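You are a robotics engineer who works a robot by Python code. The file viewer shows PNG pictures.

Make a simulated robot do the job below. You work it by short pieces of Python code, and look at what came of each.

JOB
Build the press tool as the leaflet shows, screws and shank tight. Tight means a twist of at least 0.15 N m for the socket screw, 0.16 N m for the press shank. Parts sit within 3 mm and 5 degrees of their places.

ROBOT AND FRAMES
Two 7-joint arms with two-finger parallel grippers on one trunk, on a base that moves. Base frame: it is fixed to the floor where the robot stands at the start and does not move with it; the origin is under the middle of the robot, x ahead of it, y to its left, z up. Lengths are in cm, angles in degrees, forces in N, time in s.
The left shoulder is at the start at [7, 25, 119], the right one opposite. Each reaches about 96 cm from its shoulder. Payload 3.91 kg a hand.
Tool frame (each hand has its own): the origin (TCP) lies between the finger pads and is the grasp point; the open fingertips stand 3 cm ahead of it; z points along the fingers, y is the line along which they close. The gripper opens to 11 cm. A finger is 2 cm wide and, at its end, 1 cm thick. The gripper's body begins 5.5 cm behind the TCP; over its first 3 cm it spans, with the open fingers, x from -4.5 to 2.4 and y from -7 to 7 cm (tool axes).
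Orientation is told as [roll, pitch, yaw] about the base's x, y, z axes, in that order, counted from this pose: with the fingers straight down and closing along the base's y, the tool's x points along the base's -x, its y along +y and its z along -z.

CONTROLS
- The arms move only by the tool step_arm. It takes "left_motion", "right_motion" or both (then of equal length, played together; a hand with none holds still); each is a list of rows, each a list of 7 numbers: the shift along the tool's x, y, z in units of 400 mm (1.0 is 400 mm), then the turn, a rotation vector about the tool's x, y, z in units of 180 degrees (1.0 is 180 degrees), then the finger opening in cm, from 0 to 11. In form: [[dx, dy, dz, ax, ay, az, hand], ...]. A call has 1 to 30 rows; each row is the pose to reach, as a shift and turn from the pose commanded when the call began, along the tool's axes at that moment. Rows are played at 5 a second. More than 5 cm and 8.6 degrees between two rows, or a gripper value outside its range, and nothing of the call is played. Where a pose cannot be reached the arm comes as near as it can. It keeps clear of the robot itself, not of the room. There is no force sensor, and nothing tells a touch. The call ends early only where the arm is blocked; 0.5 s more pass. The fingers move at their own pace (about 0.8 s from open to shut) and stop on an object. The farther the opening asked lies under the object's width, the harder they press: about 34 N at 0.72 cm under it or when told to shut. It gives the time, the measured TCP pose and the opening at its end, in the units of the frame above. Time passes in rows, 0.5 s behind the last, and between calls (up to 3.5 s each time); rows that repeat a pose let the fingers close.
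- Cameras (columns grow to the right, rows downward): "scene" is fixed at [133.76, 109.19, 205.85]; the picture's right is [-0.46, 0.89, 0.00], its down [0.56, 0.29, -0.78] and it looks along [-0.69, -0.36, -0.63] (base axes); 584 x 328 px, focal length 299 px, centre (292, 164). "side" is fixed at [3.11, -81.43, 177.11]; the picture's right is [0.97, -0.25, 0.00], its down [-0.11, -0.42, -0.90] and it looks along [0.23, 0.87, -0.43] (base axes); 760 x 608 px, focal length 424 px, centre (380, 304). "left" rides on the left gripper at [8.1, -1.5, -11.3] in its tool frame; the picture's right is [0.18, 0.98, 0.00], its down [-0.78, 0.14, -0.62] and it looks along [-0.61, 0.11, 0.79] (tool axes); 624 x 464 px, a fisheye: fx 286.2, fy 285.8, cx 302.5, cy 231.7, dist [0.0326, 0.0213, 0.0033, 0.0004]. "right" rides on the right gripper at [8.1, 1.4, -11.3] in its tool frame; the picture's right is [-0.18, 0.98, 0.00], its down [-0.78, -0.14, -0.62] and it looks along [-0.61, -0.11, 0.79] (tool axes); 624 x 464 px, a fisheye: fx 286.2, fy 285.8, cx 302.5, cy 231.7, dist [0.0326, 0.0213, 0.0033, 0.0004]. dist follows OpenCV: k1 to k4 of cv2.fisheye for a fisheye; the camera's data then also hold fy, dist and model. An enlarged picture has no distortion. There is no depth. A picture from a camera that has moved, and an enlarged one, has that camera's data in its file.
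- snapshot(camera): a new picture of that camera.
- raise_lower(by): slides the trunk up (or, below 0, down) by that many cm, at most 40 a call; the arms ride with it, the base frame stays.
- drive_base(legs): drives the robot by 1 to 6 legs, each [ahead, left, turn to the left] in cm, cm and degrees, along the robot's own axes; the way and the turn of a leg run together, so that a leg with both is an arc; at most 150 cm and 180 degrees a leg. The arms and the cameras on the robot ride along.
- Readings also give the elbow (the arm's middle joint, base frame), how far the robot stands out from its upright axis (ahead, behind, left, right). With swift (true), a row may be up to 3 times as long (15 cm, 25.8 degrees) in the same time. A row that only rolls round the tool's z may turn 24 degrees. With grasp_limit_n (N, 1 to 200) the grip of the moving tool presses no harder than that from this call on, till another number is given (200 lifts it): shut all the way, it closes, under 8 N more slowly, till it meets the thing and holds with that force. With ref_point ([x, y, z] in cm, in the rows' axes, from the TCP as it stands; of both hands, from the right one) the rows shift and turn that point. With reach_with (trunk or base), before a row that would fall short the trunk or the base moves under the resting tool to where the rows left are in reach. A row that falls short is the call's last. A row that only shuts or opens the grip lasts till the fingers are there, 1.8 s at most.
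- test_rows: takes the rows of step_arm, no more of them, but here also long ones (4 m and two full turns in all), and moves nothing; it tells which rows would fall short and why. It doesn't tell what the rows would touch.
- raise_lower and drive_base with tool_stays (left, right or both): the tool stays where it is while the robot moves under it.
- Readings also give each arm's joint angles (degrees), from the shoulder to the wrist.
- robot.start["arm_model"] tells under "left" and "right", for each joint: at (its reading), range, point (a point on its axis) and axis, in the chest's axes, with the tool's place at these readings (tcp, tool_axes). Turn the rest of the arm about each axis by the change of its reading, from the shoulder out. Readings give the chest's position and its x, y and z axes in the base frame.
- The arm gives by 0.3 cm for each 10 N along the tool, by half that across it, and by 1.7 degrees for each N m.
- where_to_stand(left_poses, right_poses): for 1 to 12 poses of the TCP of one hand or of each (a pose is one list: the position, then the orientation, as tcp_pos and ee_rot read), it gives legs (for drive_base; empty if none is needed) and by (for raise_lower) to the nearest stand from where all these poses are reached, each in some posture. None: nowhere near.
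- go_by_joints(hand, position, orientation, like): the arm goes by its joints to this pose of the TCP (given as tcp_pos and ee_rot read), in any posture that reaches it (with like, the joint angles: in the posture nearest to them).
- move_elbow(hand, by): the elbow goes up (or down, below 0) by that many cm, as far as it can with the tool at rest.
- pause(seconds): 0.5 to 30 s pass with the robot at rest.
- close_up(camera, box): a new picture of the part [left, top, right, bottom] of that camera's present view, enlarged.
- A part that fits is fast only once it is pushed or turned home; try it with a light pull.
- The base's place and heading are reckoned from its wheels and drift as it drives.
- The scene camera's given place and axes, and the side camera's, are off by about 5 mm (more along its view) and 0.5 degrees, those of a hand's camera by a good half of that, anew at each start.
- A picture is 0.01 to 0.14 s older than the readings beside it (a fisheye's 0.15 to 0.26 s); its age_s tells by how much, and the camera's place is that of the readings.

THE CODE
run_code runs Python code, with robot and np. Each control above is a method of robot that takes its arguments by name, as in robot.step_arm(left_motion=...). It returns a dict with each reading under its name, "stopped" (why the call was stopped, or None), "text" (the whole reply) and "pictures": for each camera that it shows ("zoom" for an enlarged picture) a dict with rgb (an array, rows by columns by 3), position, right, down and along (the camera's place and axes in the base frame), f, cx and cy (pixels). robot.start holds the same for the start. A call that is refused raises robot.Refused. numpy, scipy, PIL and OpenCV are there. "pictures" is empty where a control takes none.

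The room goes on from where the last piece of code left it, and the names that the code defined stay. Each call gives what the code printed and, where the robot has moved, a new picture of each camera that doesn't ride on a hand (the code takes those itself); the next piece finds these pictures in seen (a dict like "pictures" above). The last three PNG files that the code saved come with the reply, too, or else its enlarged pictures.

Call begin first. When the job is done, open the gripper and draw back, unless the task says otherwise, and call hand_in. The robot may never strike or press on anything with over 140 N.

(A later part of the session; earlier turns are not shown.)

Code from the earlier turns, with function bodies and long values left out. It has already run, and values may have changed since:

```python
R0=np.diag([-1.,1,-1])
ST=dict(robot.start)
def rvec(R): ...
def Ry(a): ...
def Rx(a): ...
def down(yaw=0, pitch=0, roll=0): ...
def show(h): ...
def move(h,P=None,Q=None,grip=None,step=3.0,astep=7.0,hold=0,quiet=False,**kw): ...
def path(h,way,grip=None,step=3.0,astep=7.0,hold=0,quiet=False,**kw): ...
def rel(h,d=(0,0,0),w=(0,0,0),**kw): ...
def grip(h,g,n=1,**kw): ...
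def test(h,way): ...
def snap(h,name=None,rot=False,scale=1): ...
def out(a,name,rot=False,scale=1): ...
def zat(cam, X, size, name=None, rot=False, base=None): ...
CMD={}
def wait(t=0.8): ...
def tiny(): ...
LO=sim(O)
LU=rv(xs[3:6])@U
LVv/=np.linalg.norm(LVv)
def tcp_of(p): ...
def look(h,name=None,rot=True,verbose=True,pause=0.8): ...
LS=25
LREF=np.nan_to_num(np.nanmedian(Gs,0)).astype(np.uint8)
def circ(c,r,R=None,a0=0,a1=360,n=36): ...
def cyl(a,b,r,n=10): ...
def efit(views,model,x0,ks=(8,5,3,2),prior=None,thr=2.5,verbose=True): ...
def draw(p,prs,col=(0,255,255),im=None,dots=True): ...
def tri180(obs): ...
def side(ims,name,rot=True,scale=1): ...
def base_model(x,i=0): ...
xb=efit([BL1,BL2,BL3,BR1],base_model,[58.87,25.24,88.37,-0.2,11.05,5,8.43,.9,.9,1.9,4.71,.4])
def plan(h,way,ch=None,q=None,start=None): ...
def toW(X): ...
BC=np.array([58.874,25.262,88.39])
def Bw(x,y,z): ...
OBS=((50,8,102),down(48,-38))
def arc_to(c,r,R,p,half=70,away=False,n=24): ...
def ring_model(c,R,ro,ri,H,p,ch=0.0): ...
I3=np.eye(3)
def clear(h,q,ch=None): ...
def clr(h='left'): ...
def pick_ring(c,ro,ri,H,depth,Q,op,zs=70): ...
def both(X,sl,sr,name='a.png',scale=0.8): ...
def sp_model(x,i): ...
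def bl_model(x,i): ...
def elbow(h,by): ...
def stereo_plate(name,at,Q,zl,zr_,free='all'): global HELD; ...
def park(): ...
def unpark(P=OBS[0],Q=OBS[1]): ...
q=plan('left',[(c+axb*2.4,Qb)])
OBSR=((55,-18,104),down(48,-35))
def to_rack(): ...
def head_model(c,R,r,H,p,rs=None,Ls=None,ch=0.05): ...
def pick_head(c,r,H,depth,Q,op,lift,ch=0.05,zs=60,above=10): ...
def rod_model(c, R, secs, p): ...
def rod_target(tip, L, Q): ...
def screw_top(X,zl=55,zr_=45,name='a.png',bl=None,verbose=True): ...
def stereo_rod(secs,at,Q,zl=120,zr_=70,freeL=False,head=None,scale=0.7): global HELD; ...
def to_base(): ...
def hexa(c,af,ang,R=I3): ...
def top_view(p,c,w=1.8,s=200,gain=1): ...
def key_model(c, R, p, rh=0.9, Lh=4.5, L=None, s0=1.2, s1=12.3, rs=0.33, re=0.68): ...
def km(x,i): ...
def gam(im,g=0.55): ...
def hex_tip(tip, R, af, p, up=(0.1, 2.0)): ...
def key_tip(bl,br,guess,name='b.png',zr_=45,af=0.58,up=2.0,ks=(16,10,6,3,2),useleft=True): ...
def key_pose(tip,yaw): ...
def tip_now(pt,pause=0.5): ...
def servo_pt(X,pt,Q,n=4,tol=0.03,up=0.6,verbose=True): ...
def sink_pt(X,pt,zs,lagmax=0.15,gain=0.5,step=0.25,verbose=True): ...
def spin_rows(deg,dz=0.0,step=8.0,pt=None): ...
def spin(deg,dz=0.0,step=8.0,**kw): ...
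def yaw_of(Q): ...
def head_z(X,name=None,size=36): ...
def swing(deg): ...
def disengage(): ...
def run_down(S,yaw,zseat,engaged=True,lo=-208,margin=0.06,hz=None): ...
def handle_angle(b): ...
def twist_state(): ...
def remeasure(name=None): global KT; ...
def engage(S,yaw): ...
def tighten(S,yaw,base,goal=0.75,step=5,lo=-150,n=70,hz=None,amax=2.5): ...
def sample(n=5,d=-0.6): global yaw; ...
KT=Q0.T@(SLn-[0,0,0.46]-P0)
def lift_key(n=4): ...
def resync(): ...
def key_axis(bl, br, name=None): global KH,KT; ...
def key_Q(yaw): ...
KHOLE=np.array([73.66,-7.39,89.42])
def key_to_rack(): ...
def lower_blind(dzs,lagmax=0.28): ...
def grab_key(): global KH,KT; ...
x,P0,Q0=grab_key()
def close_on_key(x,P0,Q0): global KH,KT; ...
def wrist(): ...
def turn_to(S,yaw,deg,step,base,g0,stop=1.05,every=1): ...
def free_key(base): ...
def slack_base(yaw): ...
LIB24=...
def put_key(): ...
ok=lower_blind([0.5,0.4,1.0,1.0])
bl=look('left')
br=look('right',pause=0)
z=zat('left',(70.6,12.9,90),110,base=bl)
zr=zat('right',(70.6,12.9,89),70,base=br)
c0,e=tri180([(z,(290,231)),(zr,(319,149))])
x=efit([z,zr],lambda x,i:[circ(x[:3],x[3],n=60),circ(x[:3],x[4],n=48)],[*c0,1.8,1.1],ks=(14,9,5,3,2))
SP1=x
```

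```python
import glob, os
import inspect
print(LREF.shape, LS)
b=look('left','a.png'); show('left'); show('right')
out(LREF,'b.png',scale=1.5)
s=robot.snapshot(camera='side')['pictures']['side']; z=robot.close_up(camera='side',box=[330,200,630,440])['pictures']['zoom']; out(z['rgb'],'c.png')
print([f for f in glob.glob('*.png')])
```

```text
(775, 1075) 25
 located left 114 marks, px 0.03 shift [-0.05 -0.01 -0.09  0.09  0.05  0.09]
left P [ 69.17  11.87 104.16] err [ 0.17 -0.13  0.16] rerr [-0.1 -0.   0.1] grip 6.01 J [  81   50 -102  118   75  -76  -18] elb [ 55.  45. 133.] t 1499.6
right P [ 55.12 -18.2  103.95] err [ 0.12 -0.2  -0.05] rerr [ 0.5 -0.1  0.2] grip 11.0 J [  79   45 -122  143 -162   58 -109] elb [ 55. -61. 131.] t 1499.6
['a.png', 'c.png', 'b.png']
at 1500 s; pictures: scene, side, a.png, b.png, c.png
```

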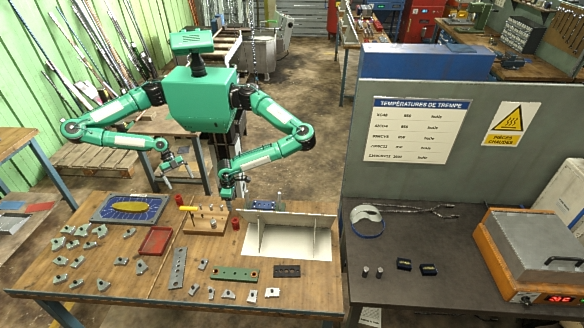

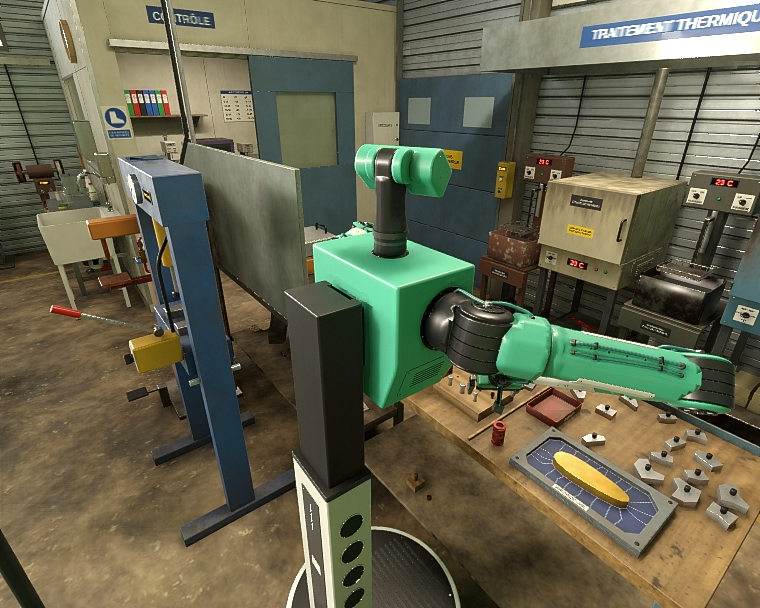

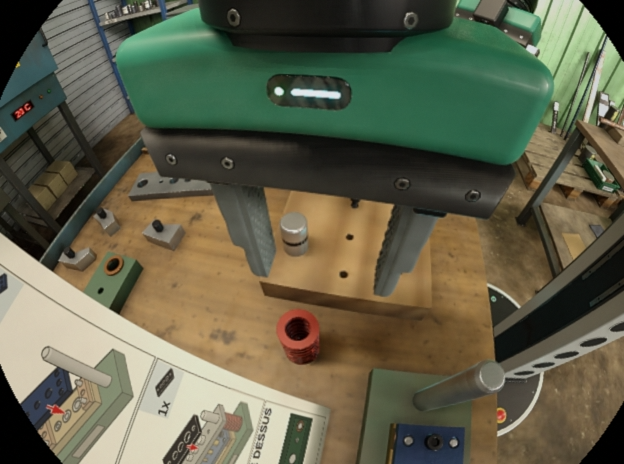

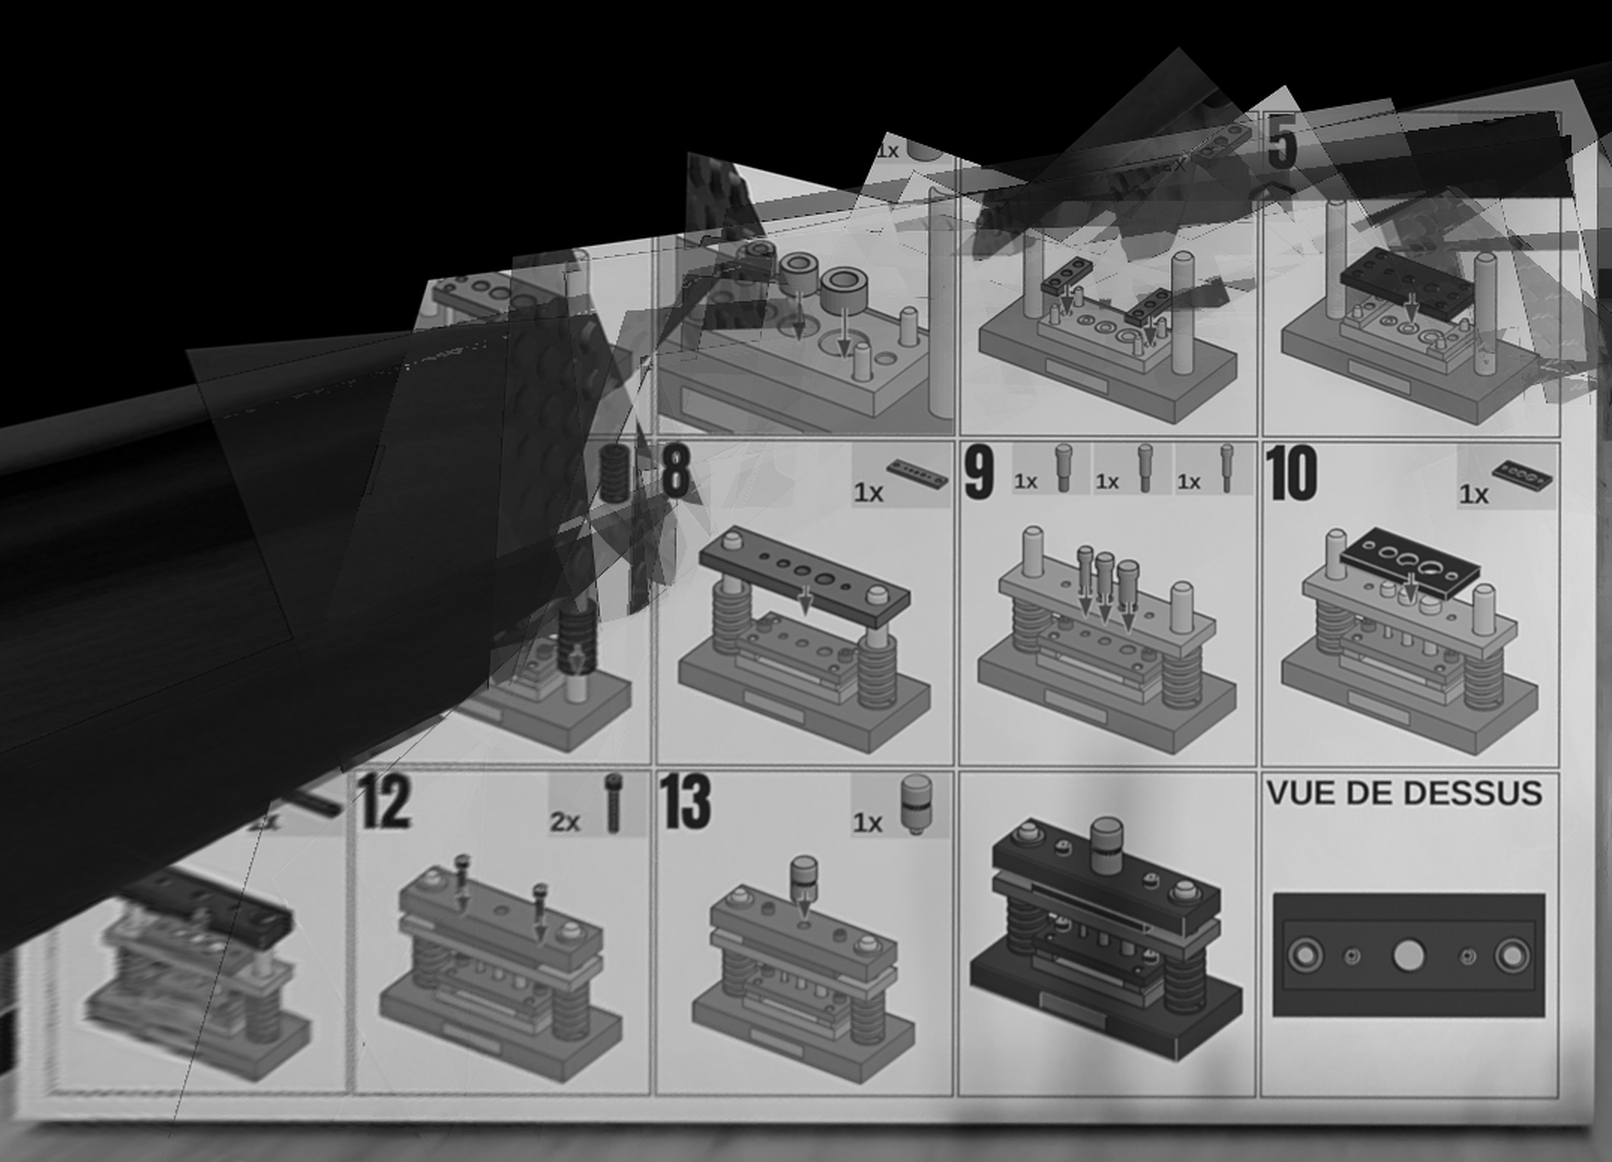

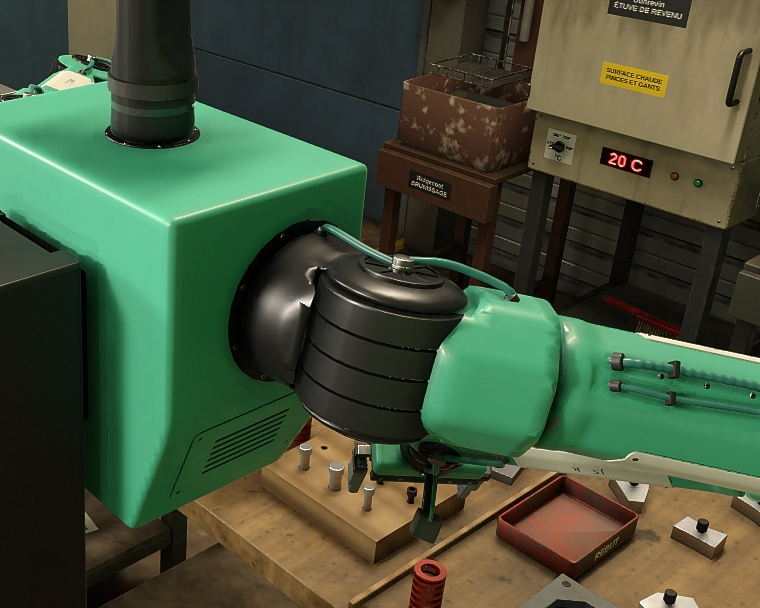

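```python
s0=robot.start['pictures']['side']['rgb']; s1=seen['side']['rgb']
out(np.hstack([np.asarray(s0)[380:600,330:560],np.asarray(s1)[380:600,330:560]]),'a.png',scale=2.5)
z=robot.close_up(camera='side',box=[380,440,470,530])['pictures']['zoom']; out(z['rgb'],'b.png')
```

```text
at 1500 s; pictures: a.png, b.png
```

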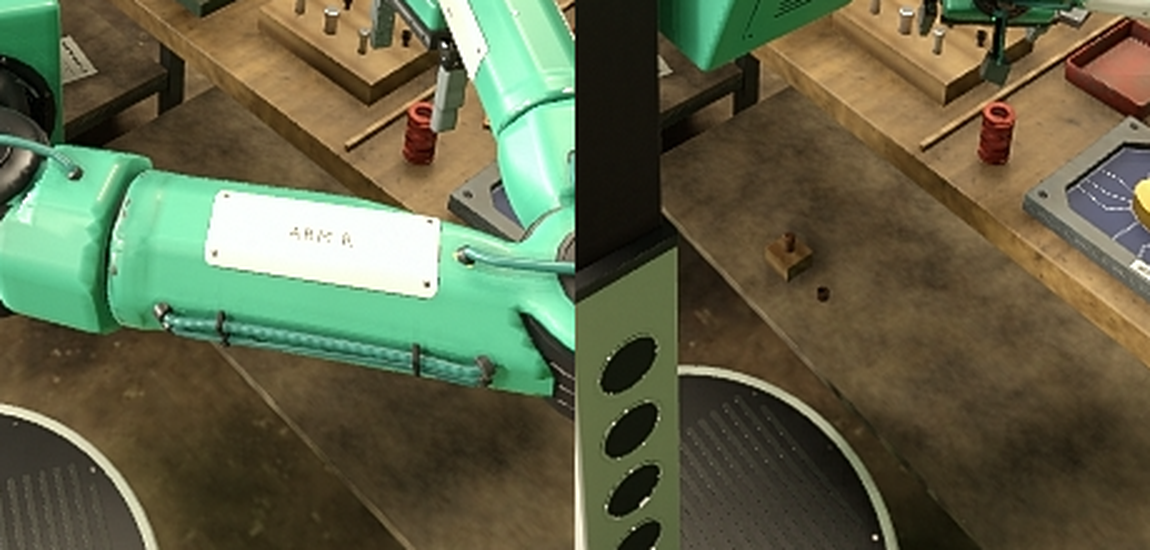

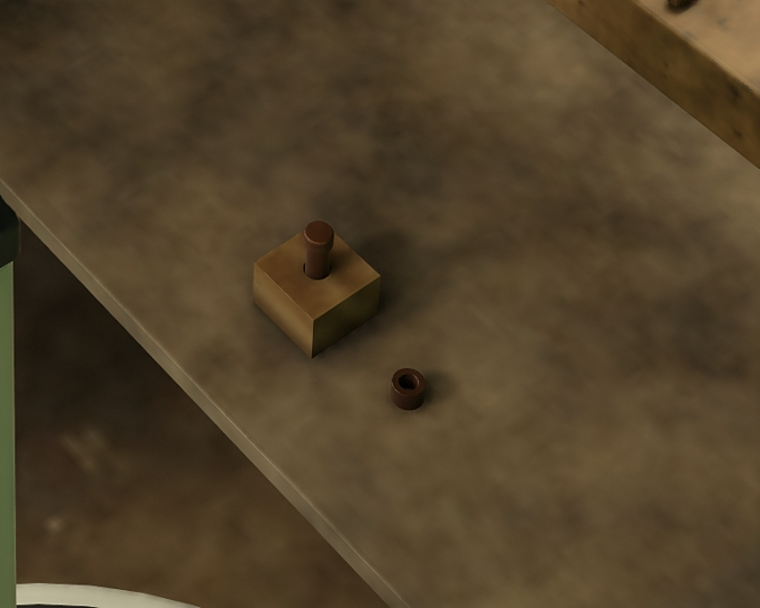

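```python
print(OBS[0],OBS[1].round(2),OBSR[0])
q=plan('left',[(SP1+[0,0,1.3],down(-90))]); print(clear('left',q))
move('left',SP1+[0,0,5.0],down(-90),step=1.5,grip=5.6,quiet=True); wait()
b=look('left',verbose=False,pause=0.3); z=zat('left',SP1-[0,0,3],110,base=b); P0,Q0=tcp_of(b); print(P0,rvec(Q0@down(-90).T))
x=efit([z],lambda x,i:[circ(np.r_[x[:2],SP1[2]],x[2]),circ(np.r_[x[:2],SP1[2]],x[3])],[*SP1[:2],1.82,1.09],ks=(10,6,3,2),prior=[1,1,.1,.1])
zr=zat('right',SP1-[0,0,3],80)
side([draw(z,ring_model(np.r_[x[:2],SP1[2]],I3,1.82,1.09,6.3,z)),draw(zr,ring_model(np.r_[x[:2],SP1[2]],I3,1.82,1.09,6.3,zr))],'a.png')
```

```text
(50, 8, 102) [[-0.53 -0.74  0.41]
 [-0.59  0.67  0.46]
 [-0.62  0.   -0.79]] (55, -18, 104)
Traceback (most recent call last):
  File "code134", line 2, in <module>
    q=plan('left',[(SP1+[0,0,1.3],down(-90))]); print(clear('left',q))
                    ~~~^~~~~~~~~~
ValueError: operands could not be broadcast together with shapes (5,) (3,)
at 1500 s; pictures: none, as the robot has not moved
```

```python
print(SP1); SP1=np.array(SP1[:3])
q=plan('left',[(SP1+[0,0,1.3],down(-90))]); print(clear('left',q))
move('left',SP1+[0,0,5.0],down(-90),step=1.5,grip=5.6,quiet=True); wait()
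b=look('left',verbose=False,pause=0.5); z=zat('left',SP1-[0,0,3],110,base=b); P0,Q0=tcp_of(b); print(P0,rvec(Q0@down(-90).T))
x=efit([z],lambda x,i:[circ(np.r_[x[:2],SP1[2]],x[2]),circ(np.r_[x[:2],SP1[2]],x[3])],[*SP1[:2],1.82,1.09],ks=(10,6,3,2),prior=[1,1,.1,.1])
zr=zat('right',SP1-[0,0,3],80)
side([draw(z,ring_model(np.r_[x[:2],SP1[2]],I3,1.82,1.09,6.3,z)),draw(zr,ring_model(np.r_[x[:2],SP1[2]],I3,1.82,1.09,6.3,zr))],'a.png')
```

```text
[71.035 12.769 92.311  1.822  1.089]
 plan left [71.  12.8 93.6] J [  72   46 -106  105   69  -66  -23] res 0.00 margin 33 elb [ 56.  43. 128.] wrist [ 71.  13. 113.]
(5.662775497606521, 3.0507971971720145, 11.784186641003469)
[71.086 12.722 97.355] [-0.026  0.015  0.033]
 efit [71.027 12.767  1.807  1.087] inl 59 / 72 med 0.22
at 1502 s; pictures: scene, side, a.png
```

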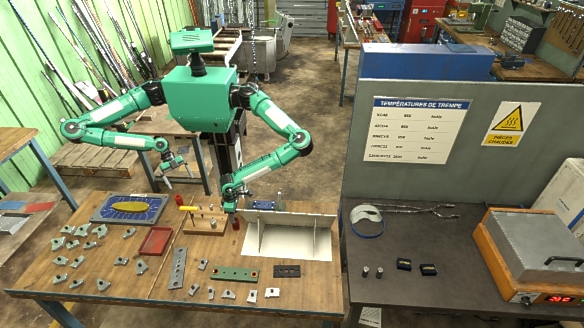

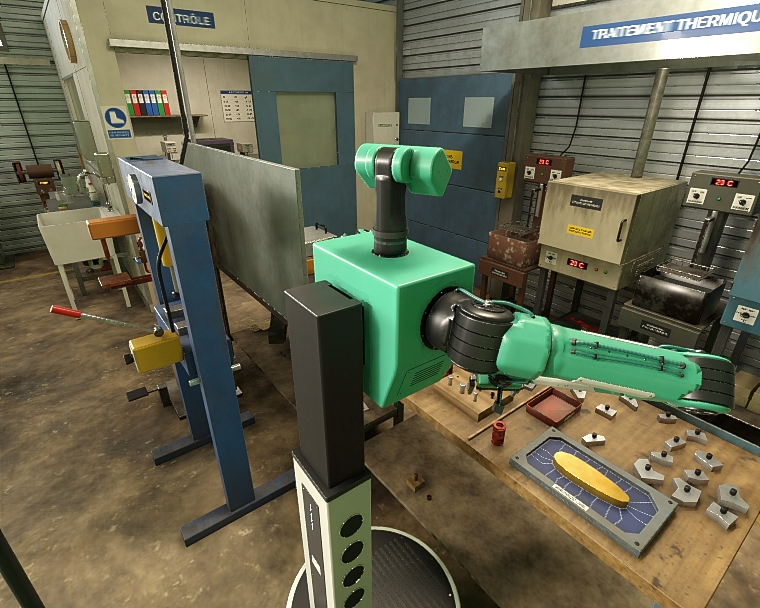

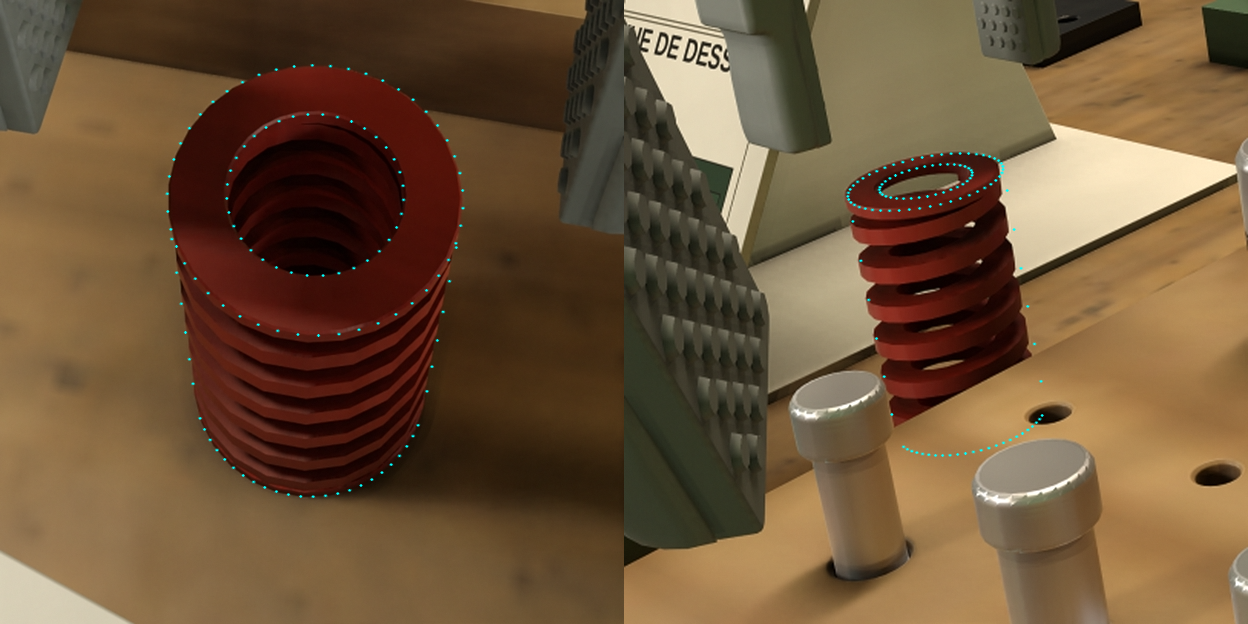

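```python
SP1=np.array([71.03,12.768,92.31])
HELD=pick_ring(SP1,1.81,1.087,6.3,1.7,down(-90),5.6,zs=120); show('left')
zr=zat('right',CMD['left'][0]-[0,0,4],110); out(zr['rgb'],'a.png',rot=True)
```

```text
efit [71.027 12.665] inl 78 / 120 med 0.52
 to go [ 0.03 -0.17 -2.46]
left P [71.11 12.75 93.54] err [0.1  0.1  0.14] rerr [-0.   0.2  0. ] grip 3.51 J [  71   46 -105  106   68  -67  -22] elb [ 56.  43. 128.] t 1506.8
 efit [ 0.029 -0.073  0.03   0.     0.   ] inl 71 / 120 med 0.7
 held [-0.073  0.069  1.27 ]
left P [71.18 12.54 96.28] err [ 0.17 -0.11 -0.12] rerr [-0.   0.2  0. ] grip 3.51 J [  75   47 -105  109   71  -69  -22] elb [ 56.  44. 129.] t 1508.8
at 1509 s; pictures: scene, side, b.png, a.png
```

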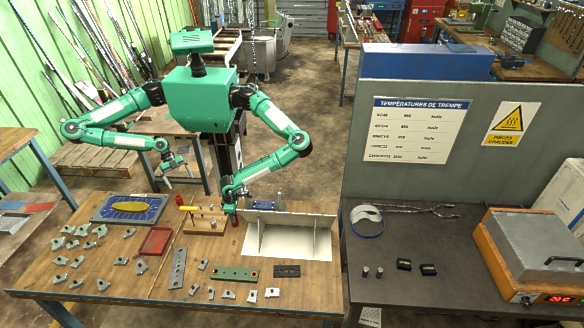

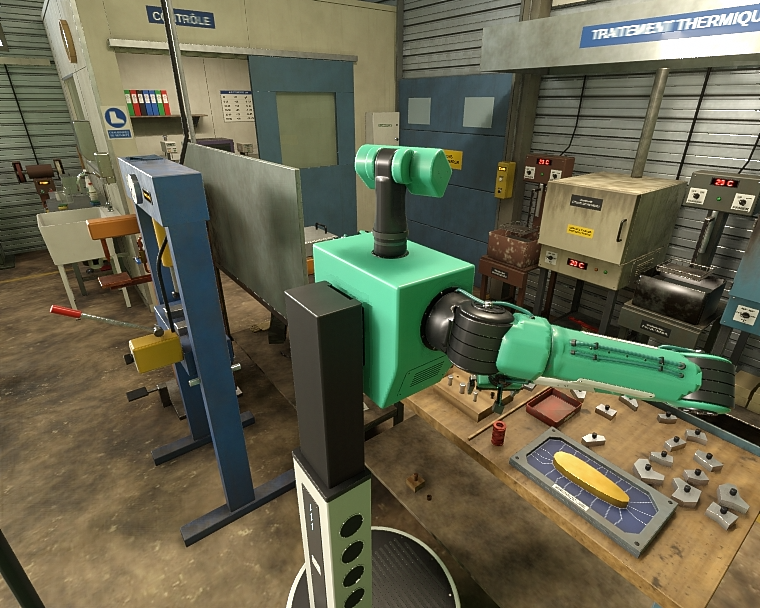

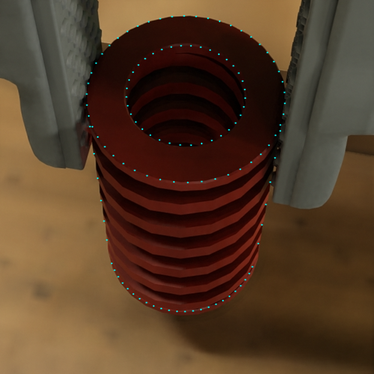

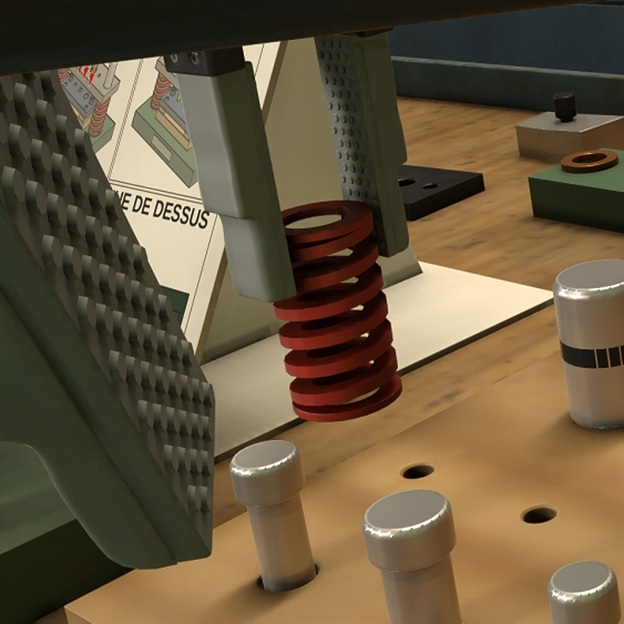

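```python
def spring_model(c,R,p,top=True):
    ro,ri,H=1.8,1.087,6.3
    m=[arc_to(c-R[:,2]*H,ro,R,p,half=70,n=36)]
    m+=[circ(c,ri,R,n=36),arc_to(c,ro,R,p,half=45,n=20),arc_to(c,ro,R,p,half=45,n=20,away=True)] if p['cam']=='left' else [arc_to(c-R[:,2]*(H-0.3),ro,R,p,half=60,n=20)][:0]
    return m
def stereo_spring(zl=120,zr_=90):
    global HELD
    bl=look('left',verbose=False); br=look('right',pause=0,verbose=False); P0,Q0=tcp_of(bl)
    h0=np.array([HELD[0][0],0.04,HELD[0][2]]); c=P0+Q0@h0
    vs=[zat('left',c-[0,0,3],zl,base=bl),zat('right',c-[0,0,3],zr_,base=br)]
    def get(x): return P0+Q0@(h0+x[:3]),Q0@Ry(x[3])@Rx(x[4])@R0.T
    x=efit(vs,lambda x,i:spring_model(*get(x),vs[i]),np.zeros(5),ks=(14,9,6,3,2),prior=[1,0.03,1,3,0.3]); c,R=get(x); HELD=(Q0.T@(c-P0),Q0.T@R)
    print(' held',HELD[0],'lean',x[3:].round(2),'bottom in tool',HELD[0]-HELD[1][:,2]*6.3)
    side([draw(p,spring_model(c,R,p),im=gam(p,.7)) for p in vs],'b.png')
rel('left',(-2,0,1),step=1,quiet=True); stereo_spring()
```

```text
efit [ 0.032  0.023 -0.053  0.148 -0.323] inl 96 / 148 med 0.65
 held [-0.041  0.063  1.216] lean [ 0.15 -0.32] bottom in tool [-0.025  0.099  7.516]
at 1511 s; pictures: scene, side, b.png
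```

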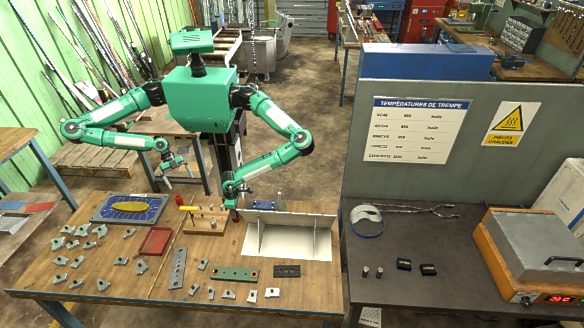

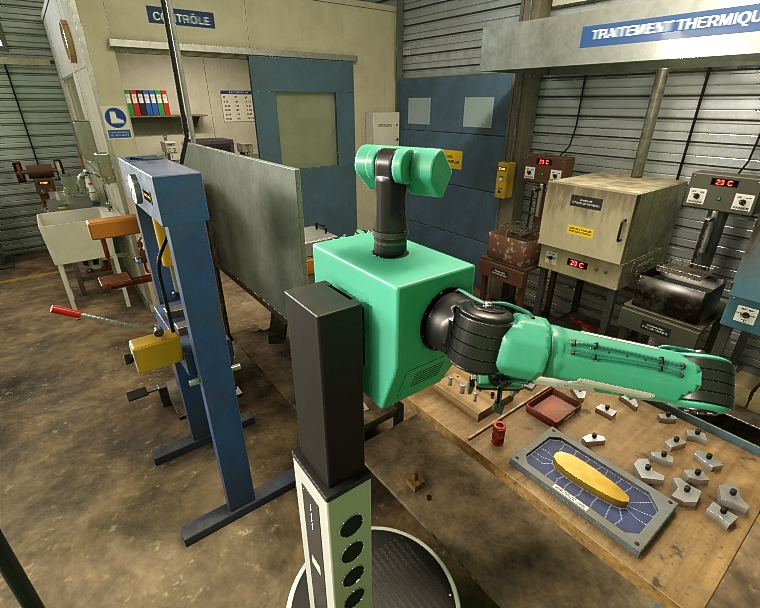

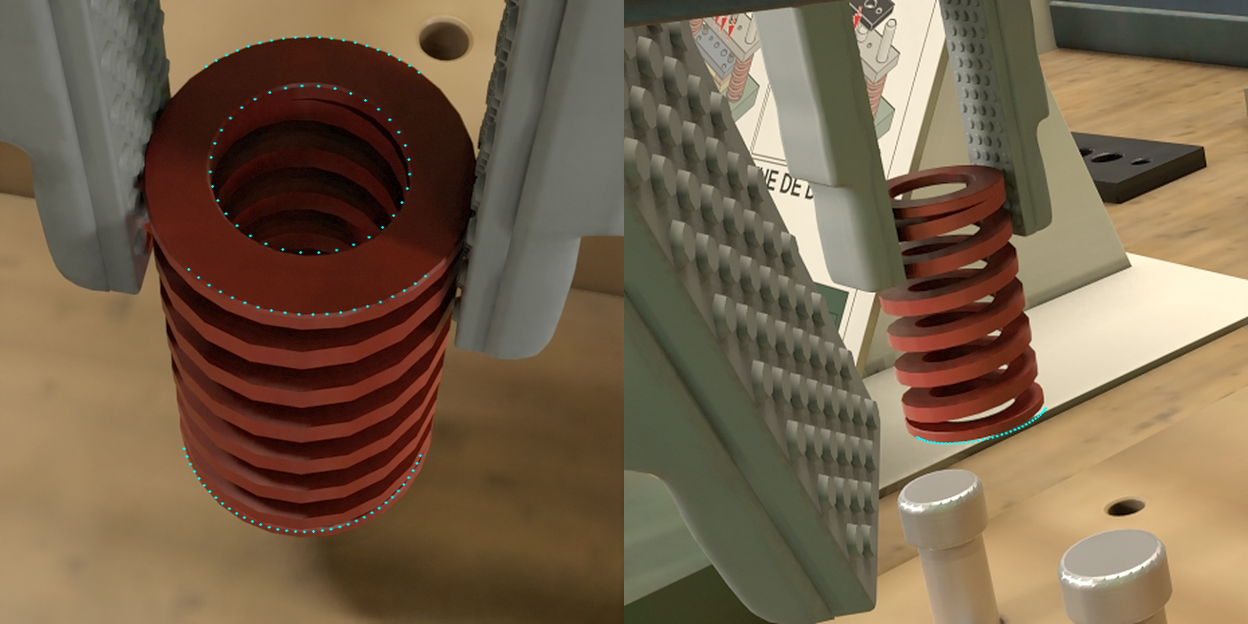

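```python
P=CMD['left'][0]; move('left',(P[0]-3,P[1],112),step=2,quiet=True); move('left',(59,27,112),step=2,quiet=True)
OBS2=(np.array([48,4,108.]),OBS[1])
def to_base2(): 
    path('right',[((51,-3,109),down(48,-36)),OBS2],step=3,quiet=True); elbow('right',133-toW(ST['right_elbow'])[2])
to_base2()
br=look('right','a.png'); 
X=LO+(490/1.5/LS)*LU+(600/1.5/LS)*LVv; print(X)
z=zat('right',X,60,base=br); out(z['rgb'],'b.png',rot=True)
```

```text
right P [ 47.95   3.87 108.04] err [-0.05 -0.13  0.04] rerr [0.  0.3 0.1] grip 11.0 J [  81   -4 -115  133 -152   82  -82] elb [ 66. -30. 131.] t 1518.8
 located right 278 marks, px 0.02 shift [-0.09  0.01 -0.07 -0.08 -0.17  0.01]
[74.436 47.782 98.526]
at 1520 s; pictures: scene, side, a.png, b.png
```

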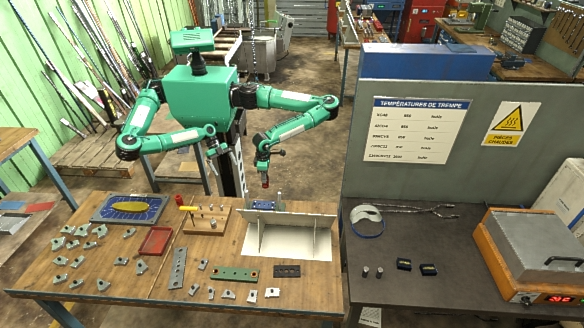

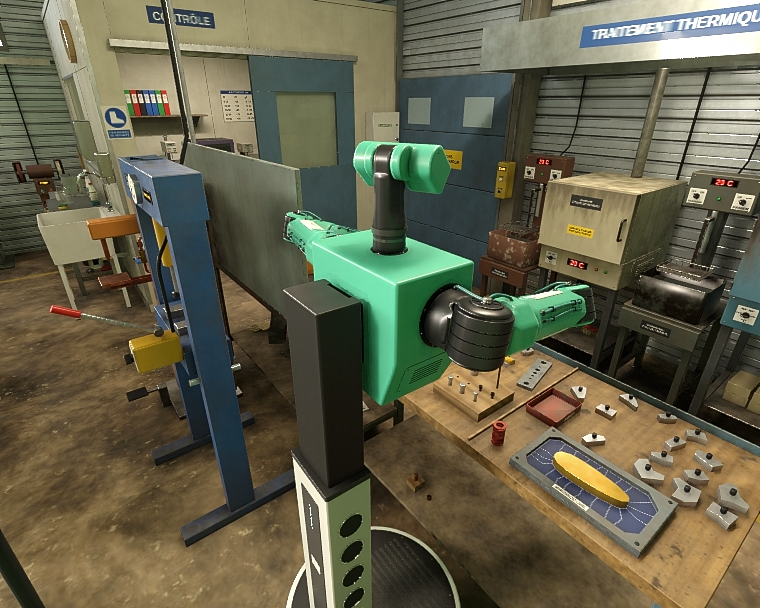

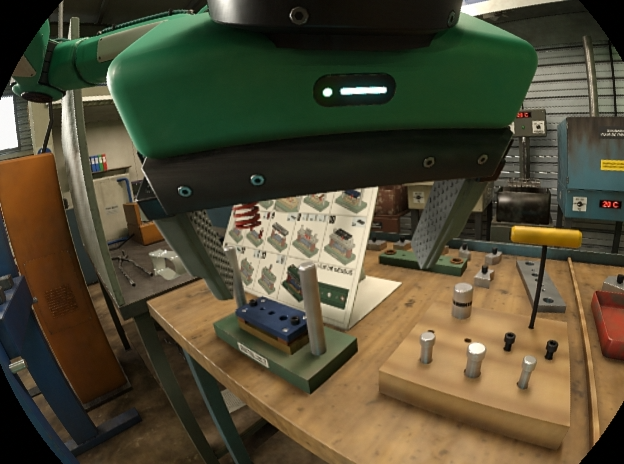

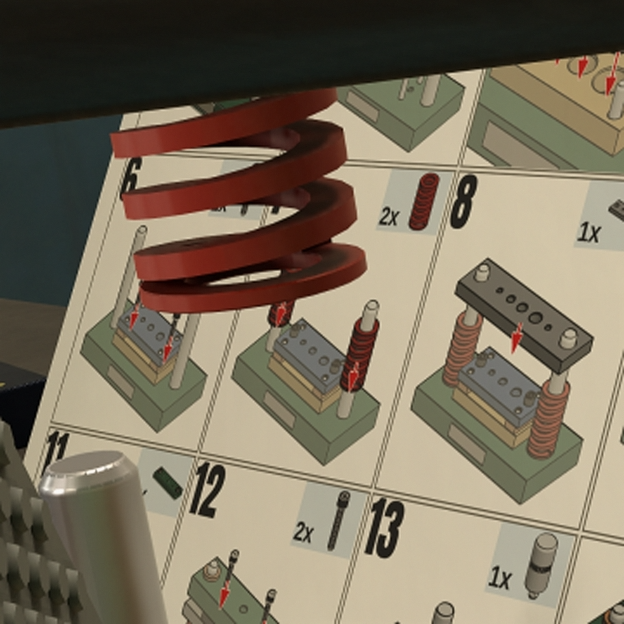

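```python
move('left',(59,25,111),step=1.5,quiet=True)
bl=look('left',verbose=False); br=look('right',pause=0,verbose=False)
z=zat('left',BC+[0,0,5],260,base=bl); zr=zat('right',BC+[0,0,5],170,base=br)
x=efit([z,zr],lambda x,i:base_model(np.r_[x,xb[4:]]),xb[:4]); print(xb)
side([draw(p,base_model(np.r_[x,xb[4:]])) for p in (z,zr)],'a.png')
def post_model(c,r,p,L=4): return [cyl(c-[0,0,.4],c-[0,0,L],r,24),arc_to(c,r-0.14,I3,p,half=75,away=True)]
PT={}
for nm,y,r in (('L',8.4,.9),('R',-8.4,1.0)):
    c=Bw(0,y,12.3); vs=[zat('left',c-[0,0,1.5],70,base=bl),zat('right',c-[0,0,1.5],60,base=br)]
    x=efit(vs,lambda x,i:post_model(x[:3],x[3],vs[i]),[*c,r],ks=(10,6,3,2),prior=[1,1,.2,.05]); print(nm,c); PT[nm]=x[:3]
    side([draw(p,post_model(x[:3],x[3],p)) for p in vs],{'L':'b.png','R':'c.png'}[nm],scale=0.6)
```

```text
efit [58.842 25.231 88.402 -0.394] inl 274 / 480 med 0.43
[58.874 25.269 88.4   -0.138 11.002  5.004  8.411  0.891  0.994  1.899  4.716  0.396]
 efit [ 58.892  33.645 100.753   0.879] inl 103 / 144 med 0.23
L [ 58.895  33.662 100.69 ]
 efit [ 58.8    16.837 100.719   1.005] inl 77 / 144 med 0.48
R [ 58.853  16.862 100.69 ]
at 1521 s; pictures: scene, side, a.png, b.png, c.png
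```

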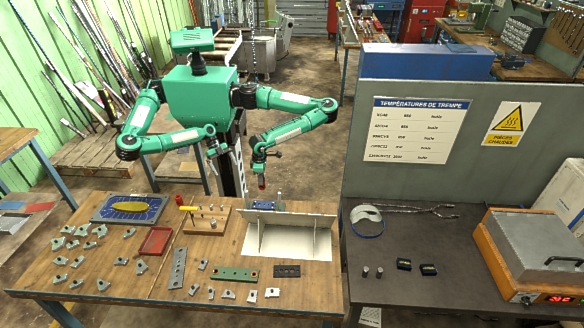

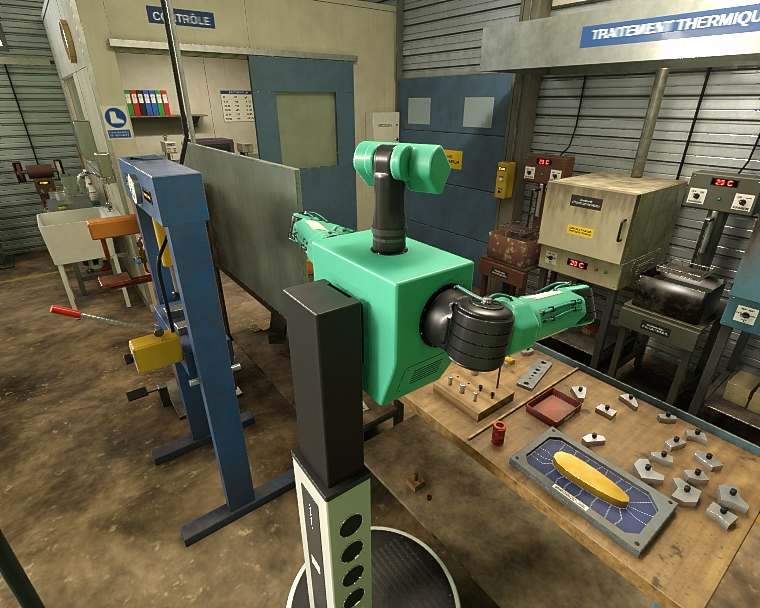

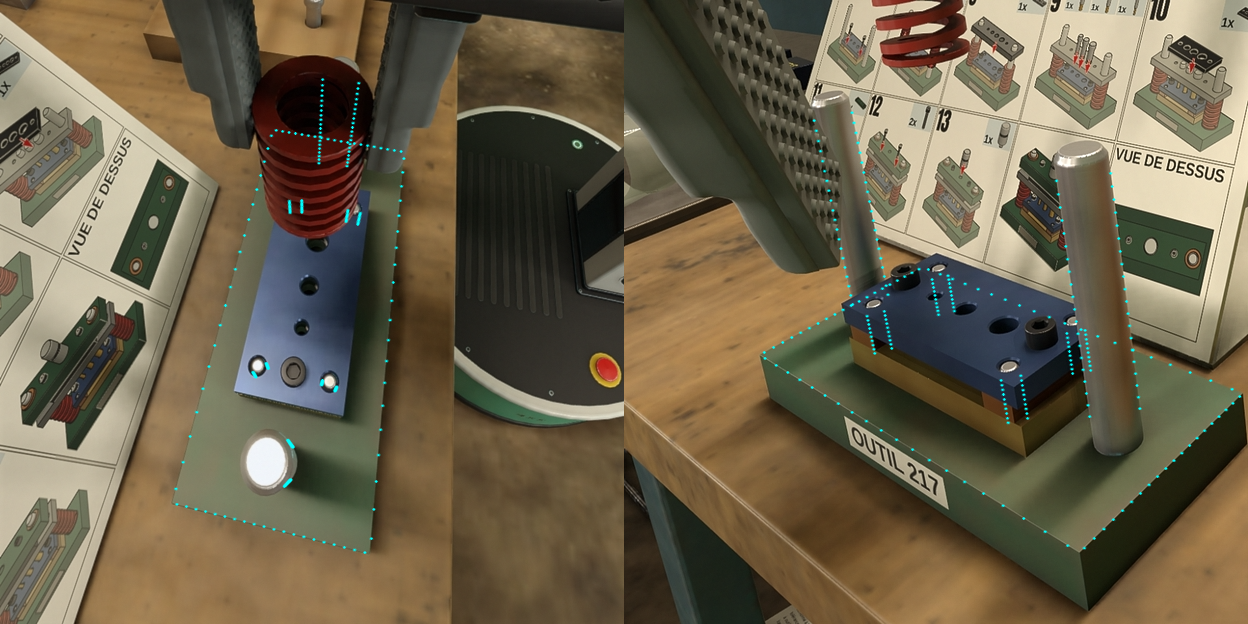

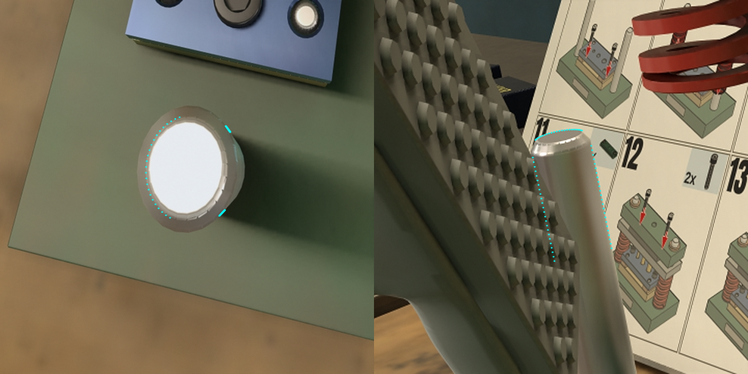

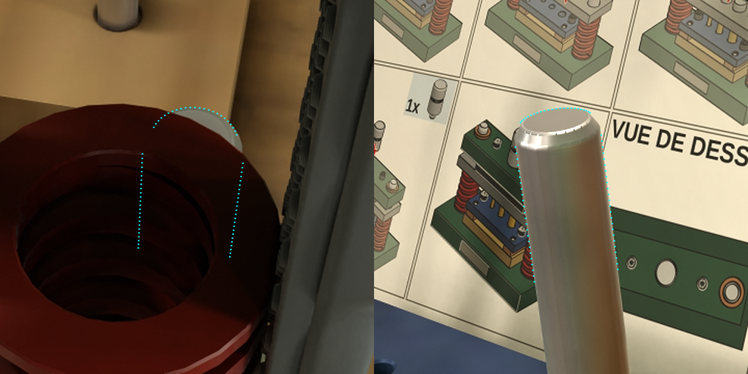

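```python
OBS2=(np.array([49,4,108.]),down(58,-38)); move('right',*OBS2,quiet=True)
SB=np.array([-0.02,0.06,7.55]); X=np.array([58.89,33.645,101.15])
move('left',X+[0,0,1.5]-down(-90)@SB,down(-90),step=1.5,quiet=True)
servo_pt(X,SB,down(-90)); z,zr=both(X,110,55)
```

```text
tip err [ 0.212 -0.07  -1.497] [ 0.12 -0.11 -0.01]
  tip err [-0.051  0.021  0.01 ] [ 0.11 -0.12 -0.02]
  tip err [-0.086 -0.054 -0.019] [ 0.1  -0.12 -0.03]
  tip err [-0.002  0.049 -0.021] [ 0.11 -0.11 -0.03]
  tip err [-0.022  0.041 -0.069] [ 0.11 -0.12 -0.02]
at 1531 s; pictures: scene, side, a.png
```

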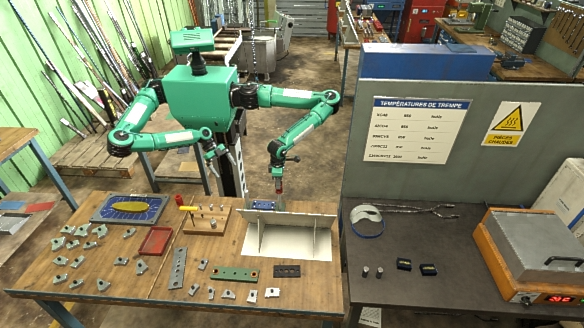

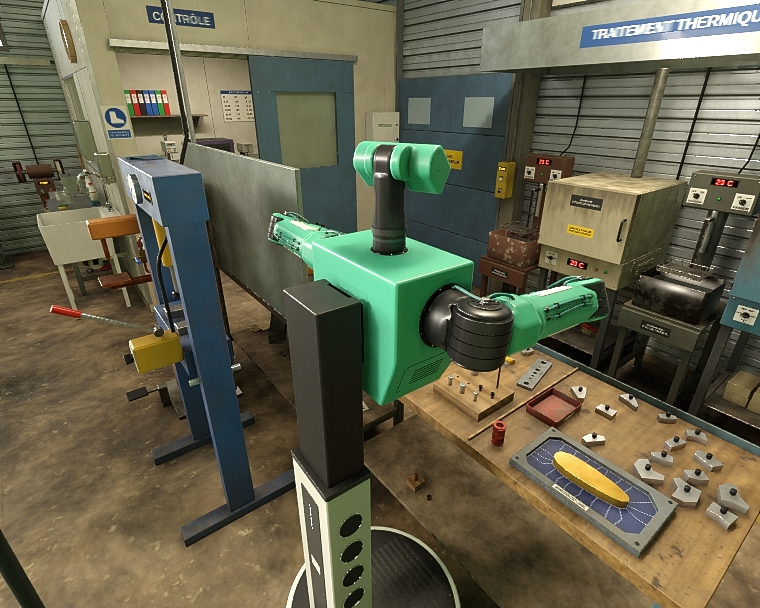

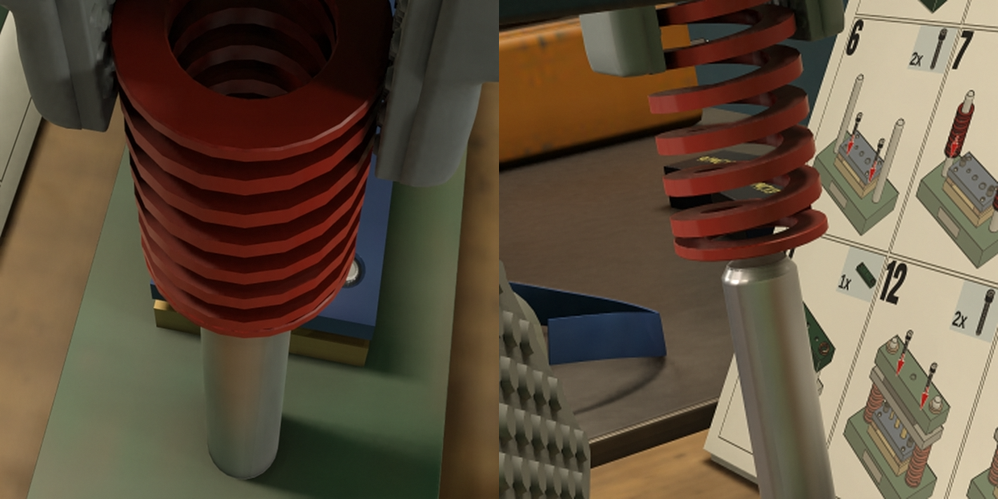

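```python
t0,lag,b=sink_pt(X,SB,[100.7,100.35,99.8,98.5,96.5,94.5,92.5,90.5,89.2],lagmax=0.22,step=0.5)
z,zr=both(np.r_[X[:2],95],150,90)
```

```text
z 100.70 at 100.67 lag -0.03 xy [-0.063 -0.051] grip 3.51
  z 100.35 at 100.31 lag -0.04 xy [-0.039 -0.054] grip 3.51
  z 99.80 at 99.82 lag 0.02 xy [0.015 0.01 ] grip 3.51
  z 98.50 at 98.46 lag -0.04 xy [0.001 0.043] grip 3.51
  z 96.50 at 96.42 lag -0.08 xy [-0.04   0.046] grip 3.51
  z 94.50 at 94.38 lag -0.12 xy [ 0.031 -0.026] grip 3.51
  z 92.50 at 92.50 lag -0.00 xy [0.004 0.054] grip 3.51
  z 90.50 at 90.42 lag -0.08 xy [-0.017  0.018] grip 3.51
  z 89.20 at 89.16 lag -0.04 xy [0.027 0.007] grip 3.51
at 1546 s; pictures: scene, side, a.png
```

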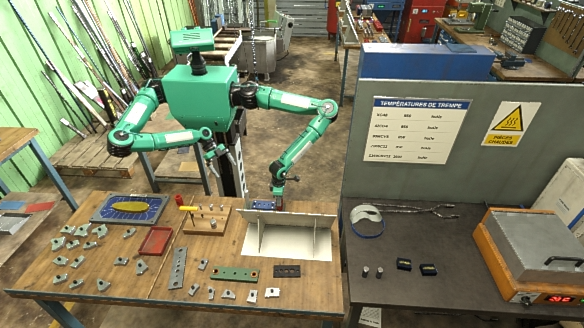

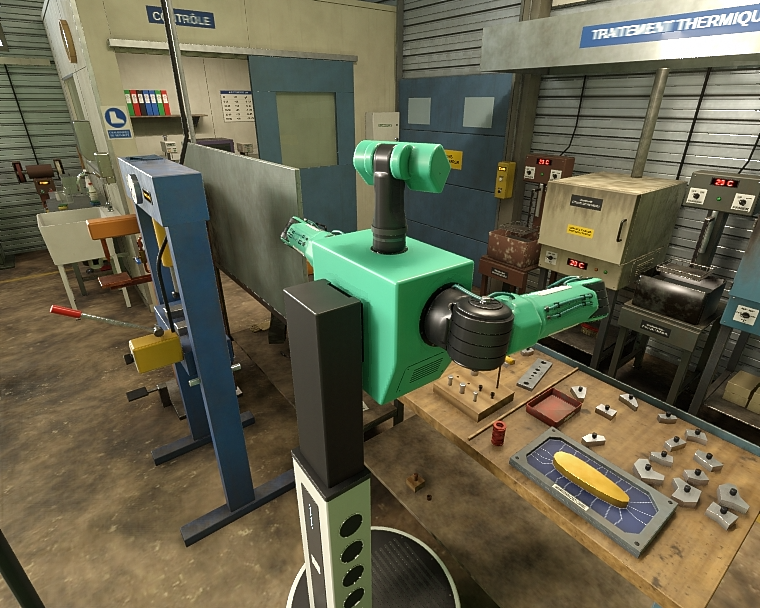

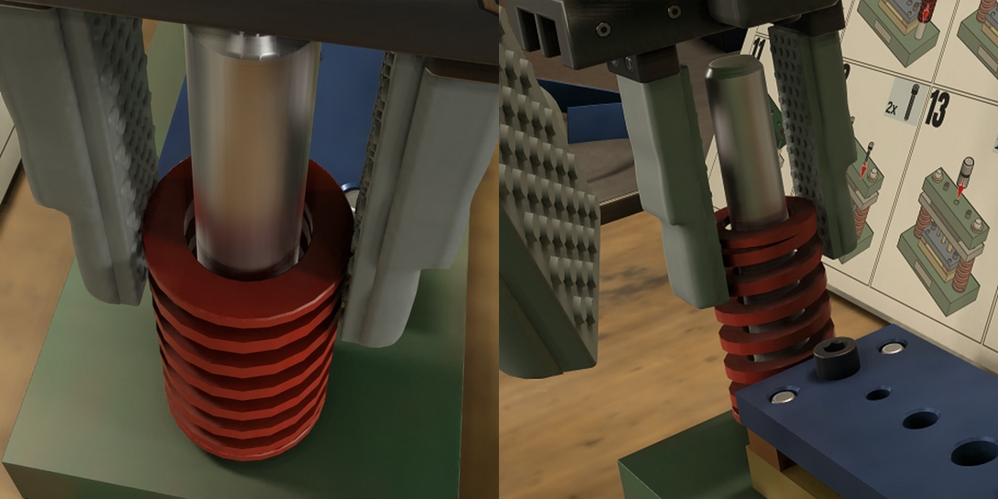

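```python
t0,lag,b=sink_pt(X,SB,[88.7,88.42,88.25],lagmax=0.1,step=0.25)
grip('left',5.2,quiet=True); wait(0.5); rel('left',(0,0,11),step=1.2,quiet=True)
z,zr=both(np.r_[X[:2],93],150,90); show('left')
```

```text
z 88.70 at 88.63 lag -0.07 xy [0.051 0.009] grip 3.51
  z 88.42 at 88.40 lag -0.02 xy [ 0.019 -0.016] grip 3.51
  z 88.25 at 88.39 lag 0.14 xy [ 0.025 -0.02 ] grip 3.51
left P [ 58.72  33.65 106.91] err [-0.23  0.01  0.17] rerr [-0.1  0.2  0. ] grip 5.21 J [ 76  88 -99 129  75 -73 -46] elb [ 32.  57. 137.] t 1554.4
at 1554 s; pictures: scene, side, a.png
```

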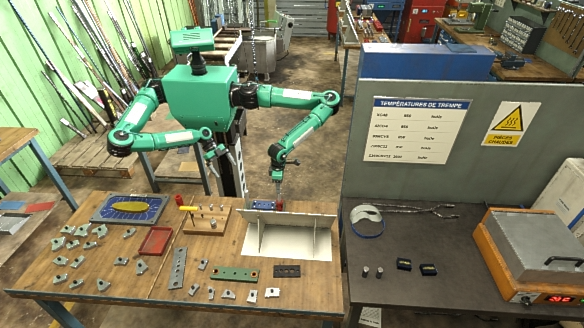

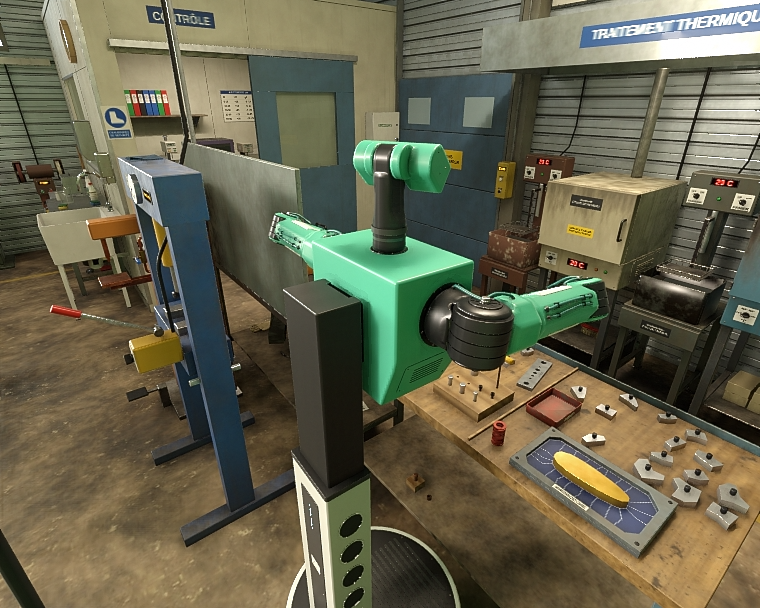

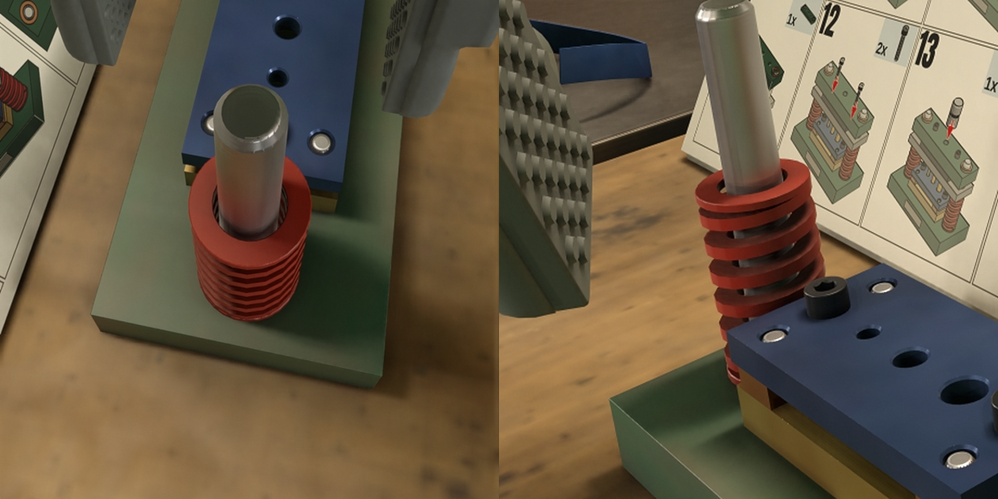

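```python
rel('left',(0,0,4),quiet=True); park()
way=[((58,10,112),down(-90)),((57,-21.5,108),down(-90)),((57,-21.5,93.5),down(-90))]
q=plan('left',way); print(clear('left',q)); print(test('left',way)); tiny()
```

```text
right P [ 56.05 -61.97 113.92] err [ 0.05  0.03 -0.08] rerr [ 0.1 -0.2  0.4] grip 11.0 J [ 111  101 -117  121  -96   87 -130] elb [ 20. -73. 135.] t 1560.9
 plan left [ 58  10 112] J [ 80  53 -93 137  77 -87  -4] res 0.00 margin 6 elb [ 53.  47. 134.] wrist [ 58.  10. 131.]
 plan left [ 57.  -21.5 108. ] J [ 75   1 -94 107  74 -90  17] res 0.00 margin 9 elb [ 66.  14. 128.] wrist [ 57. -21. 127.]
 plan left [ 57.  -21.5  93.5] J [  65    1 -105   96   63  -79   13] res 0.00 margin 24 elb [ 63.  14. 121.] wrist [ 57. -22. 113.]
(13.577246854945006, 33.09831220687608, 10.877109217036242)
every row is in reach
at 1561 s; pictures: scene, side, a.png
```

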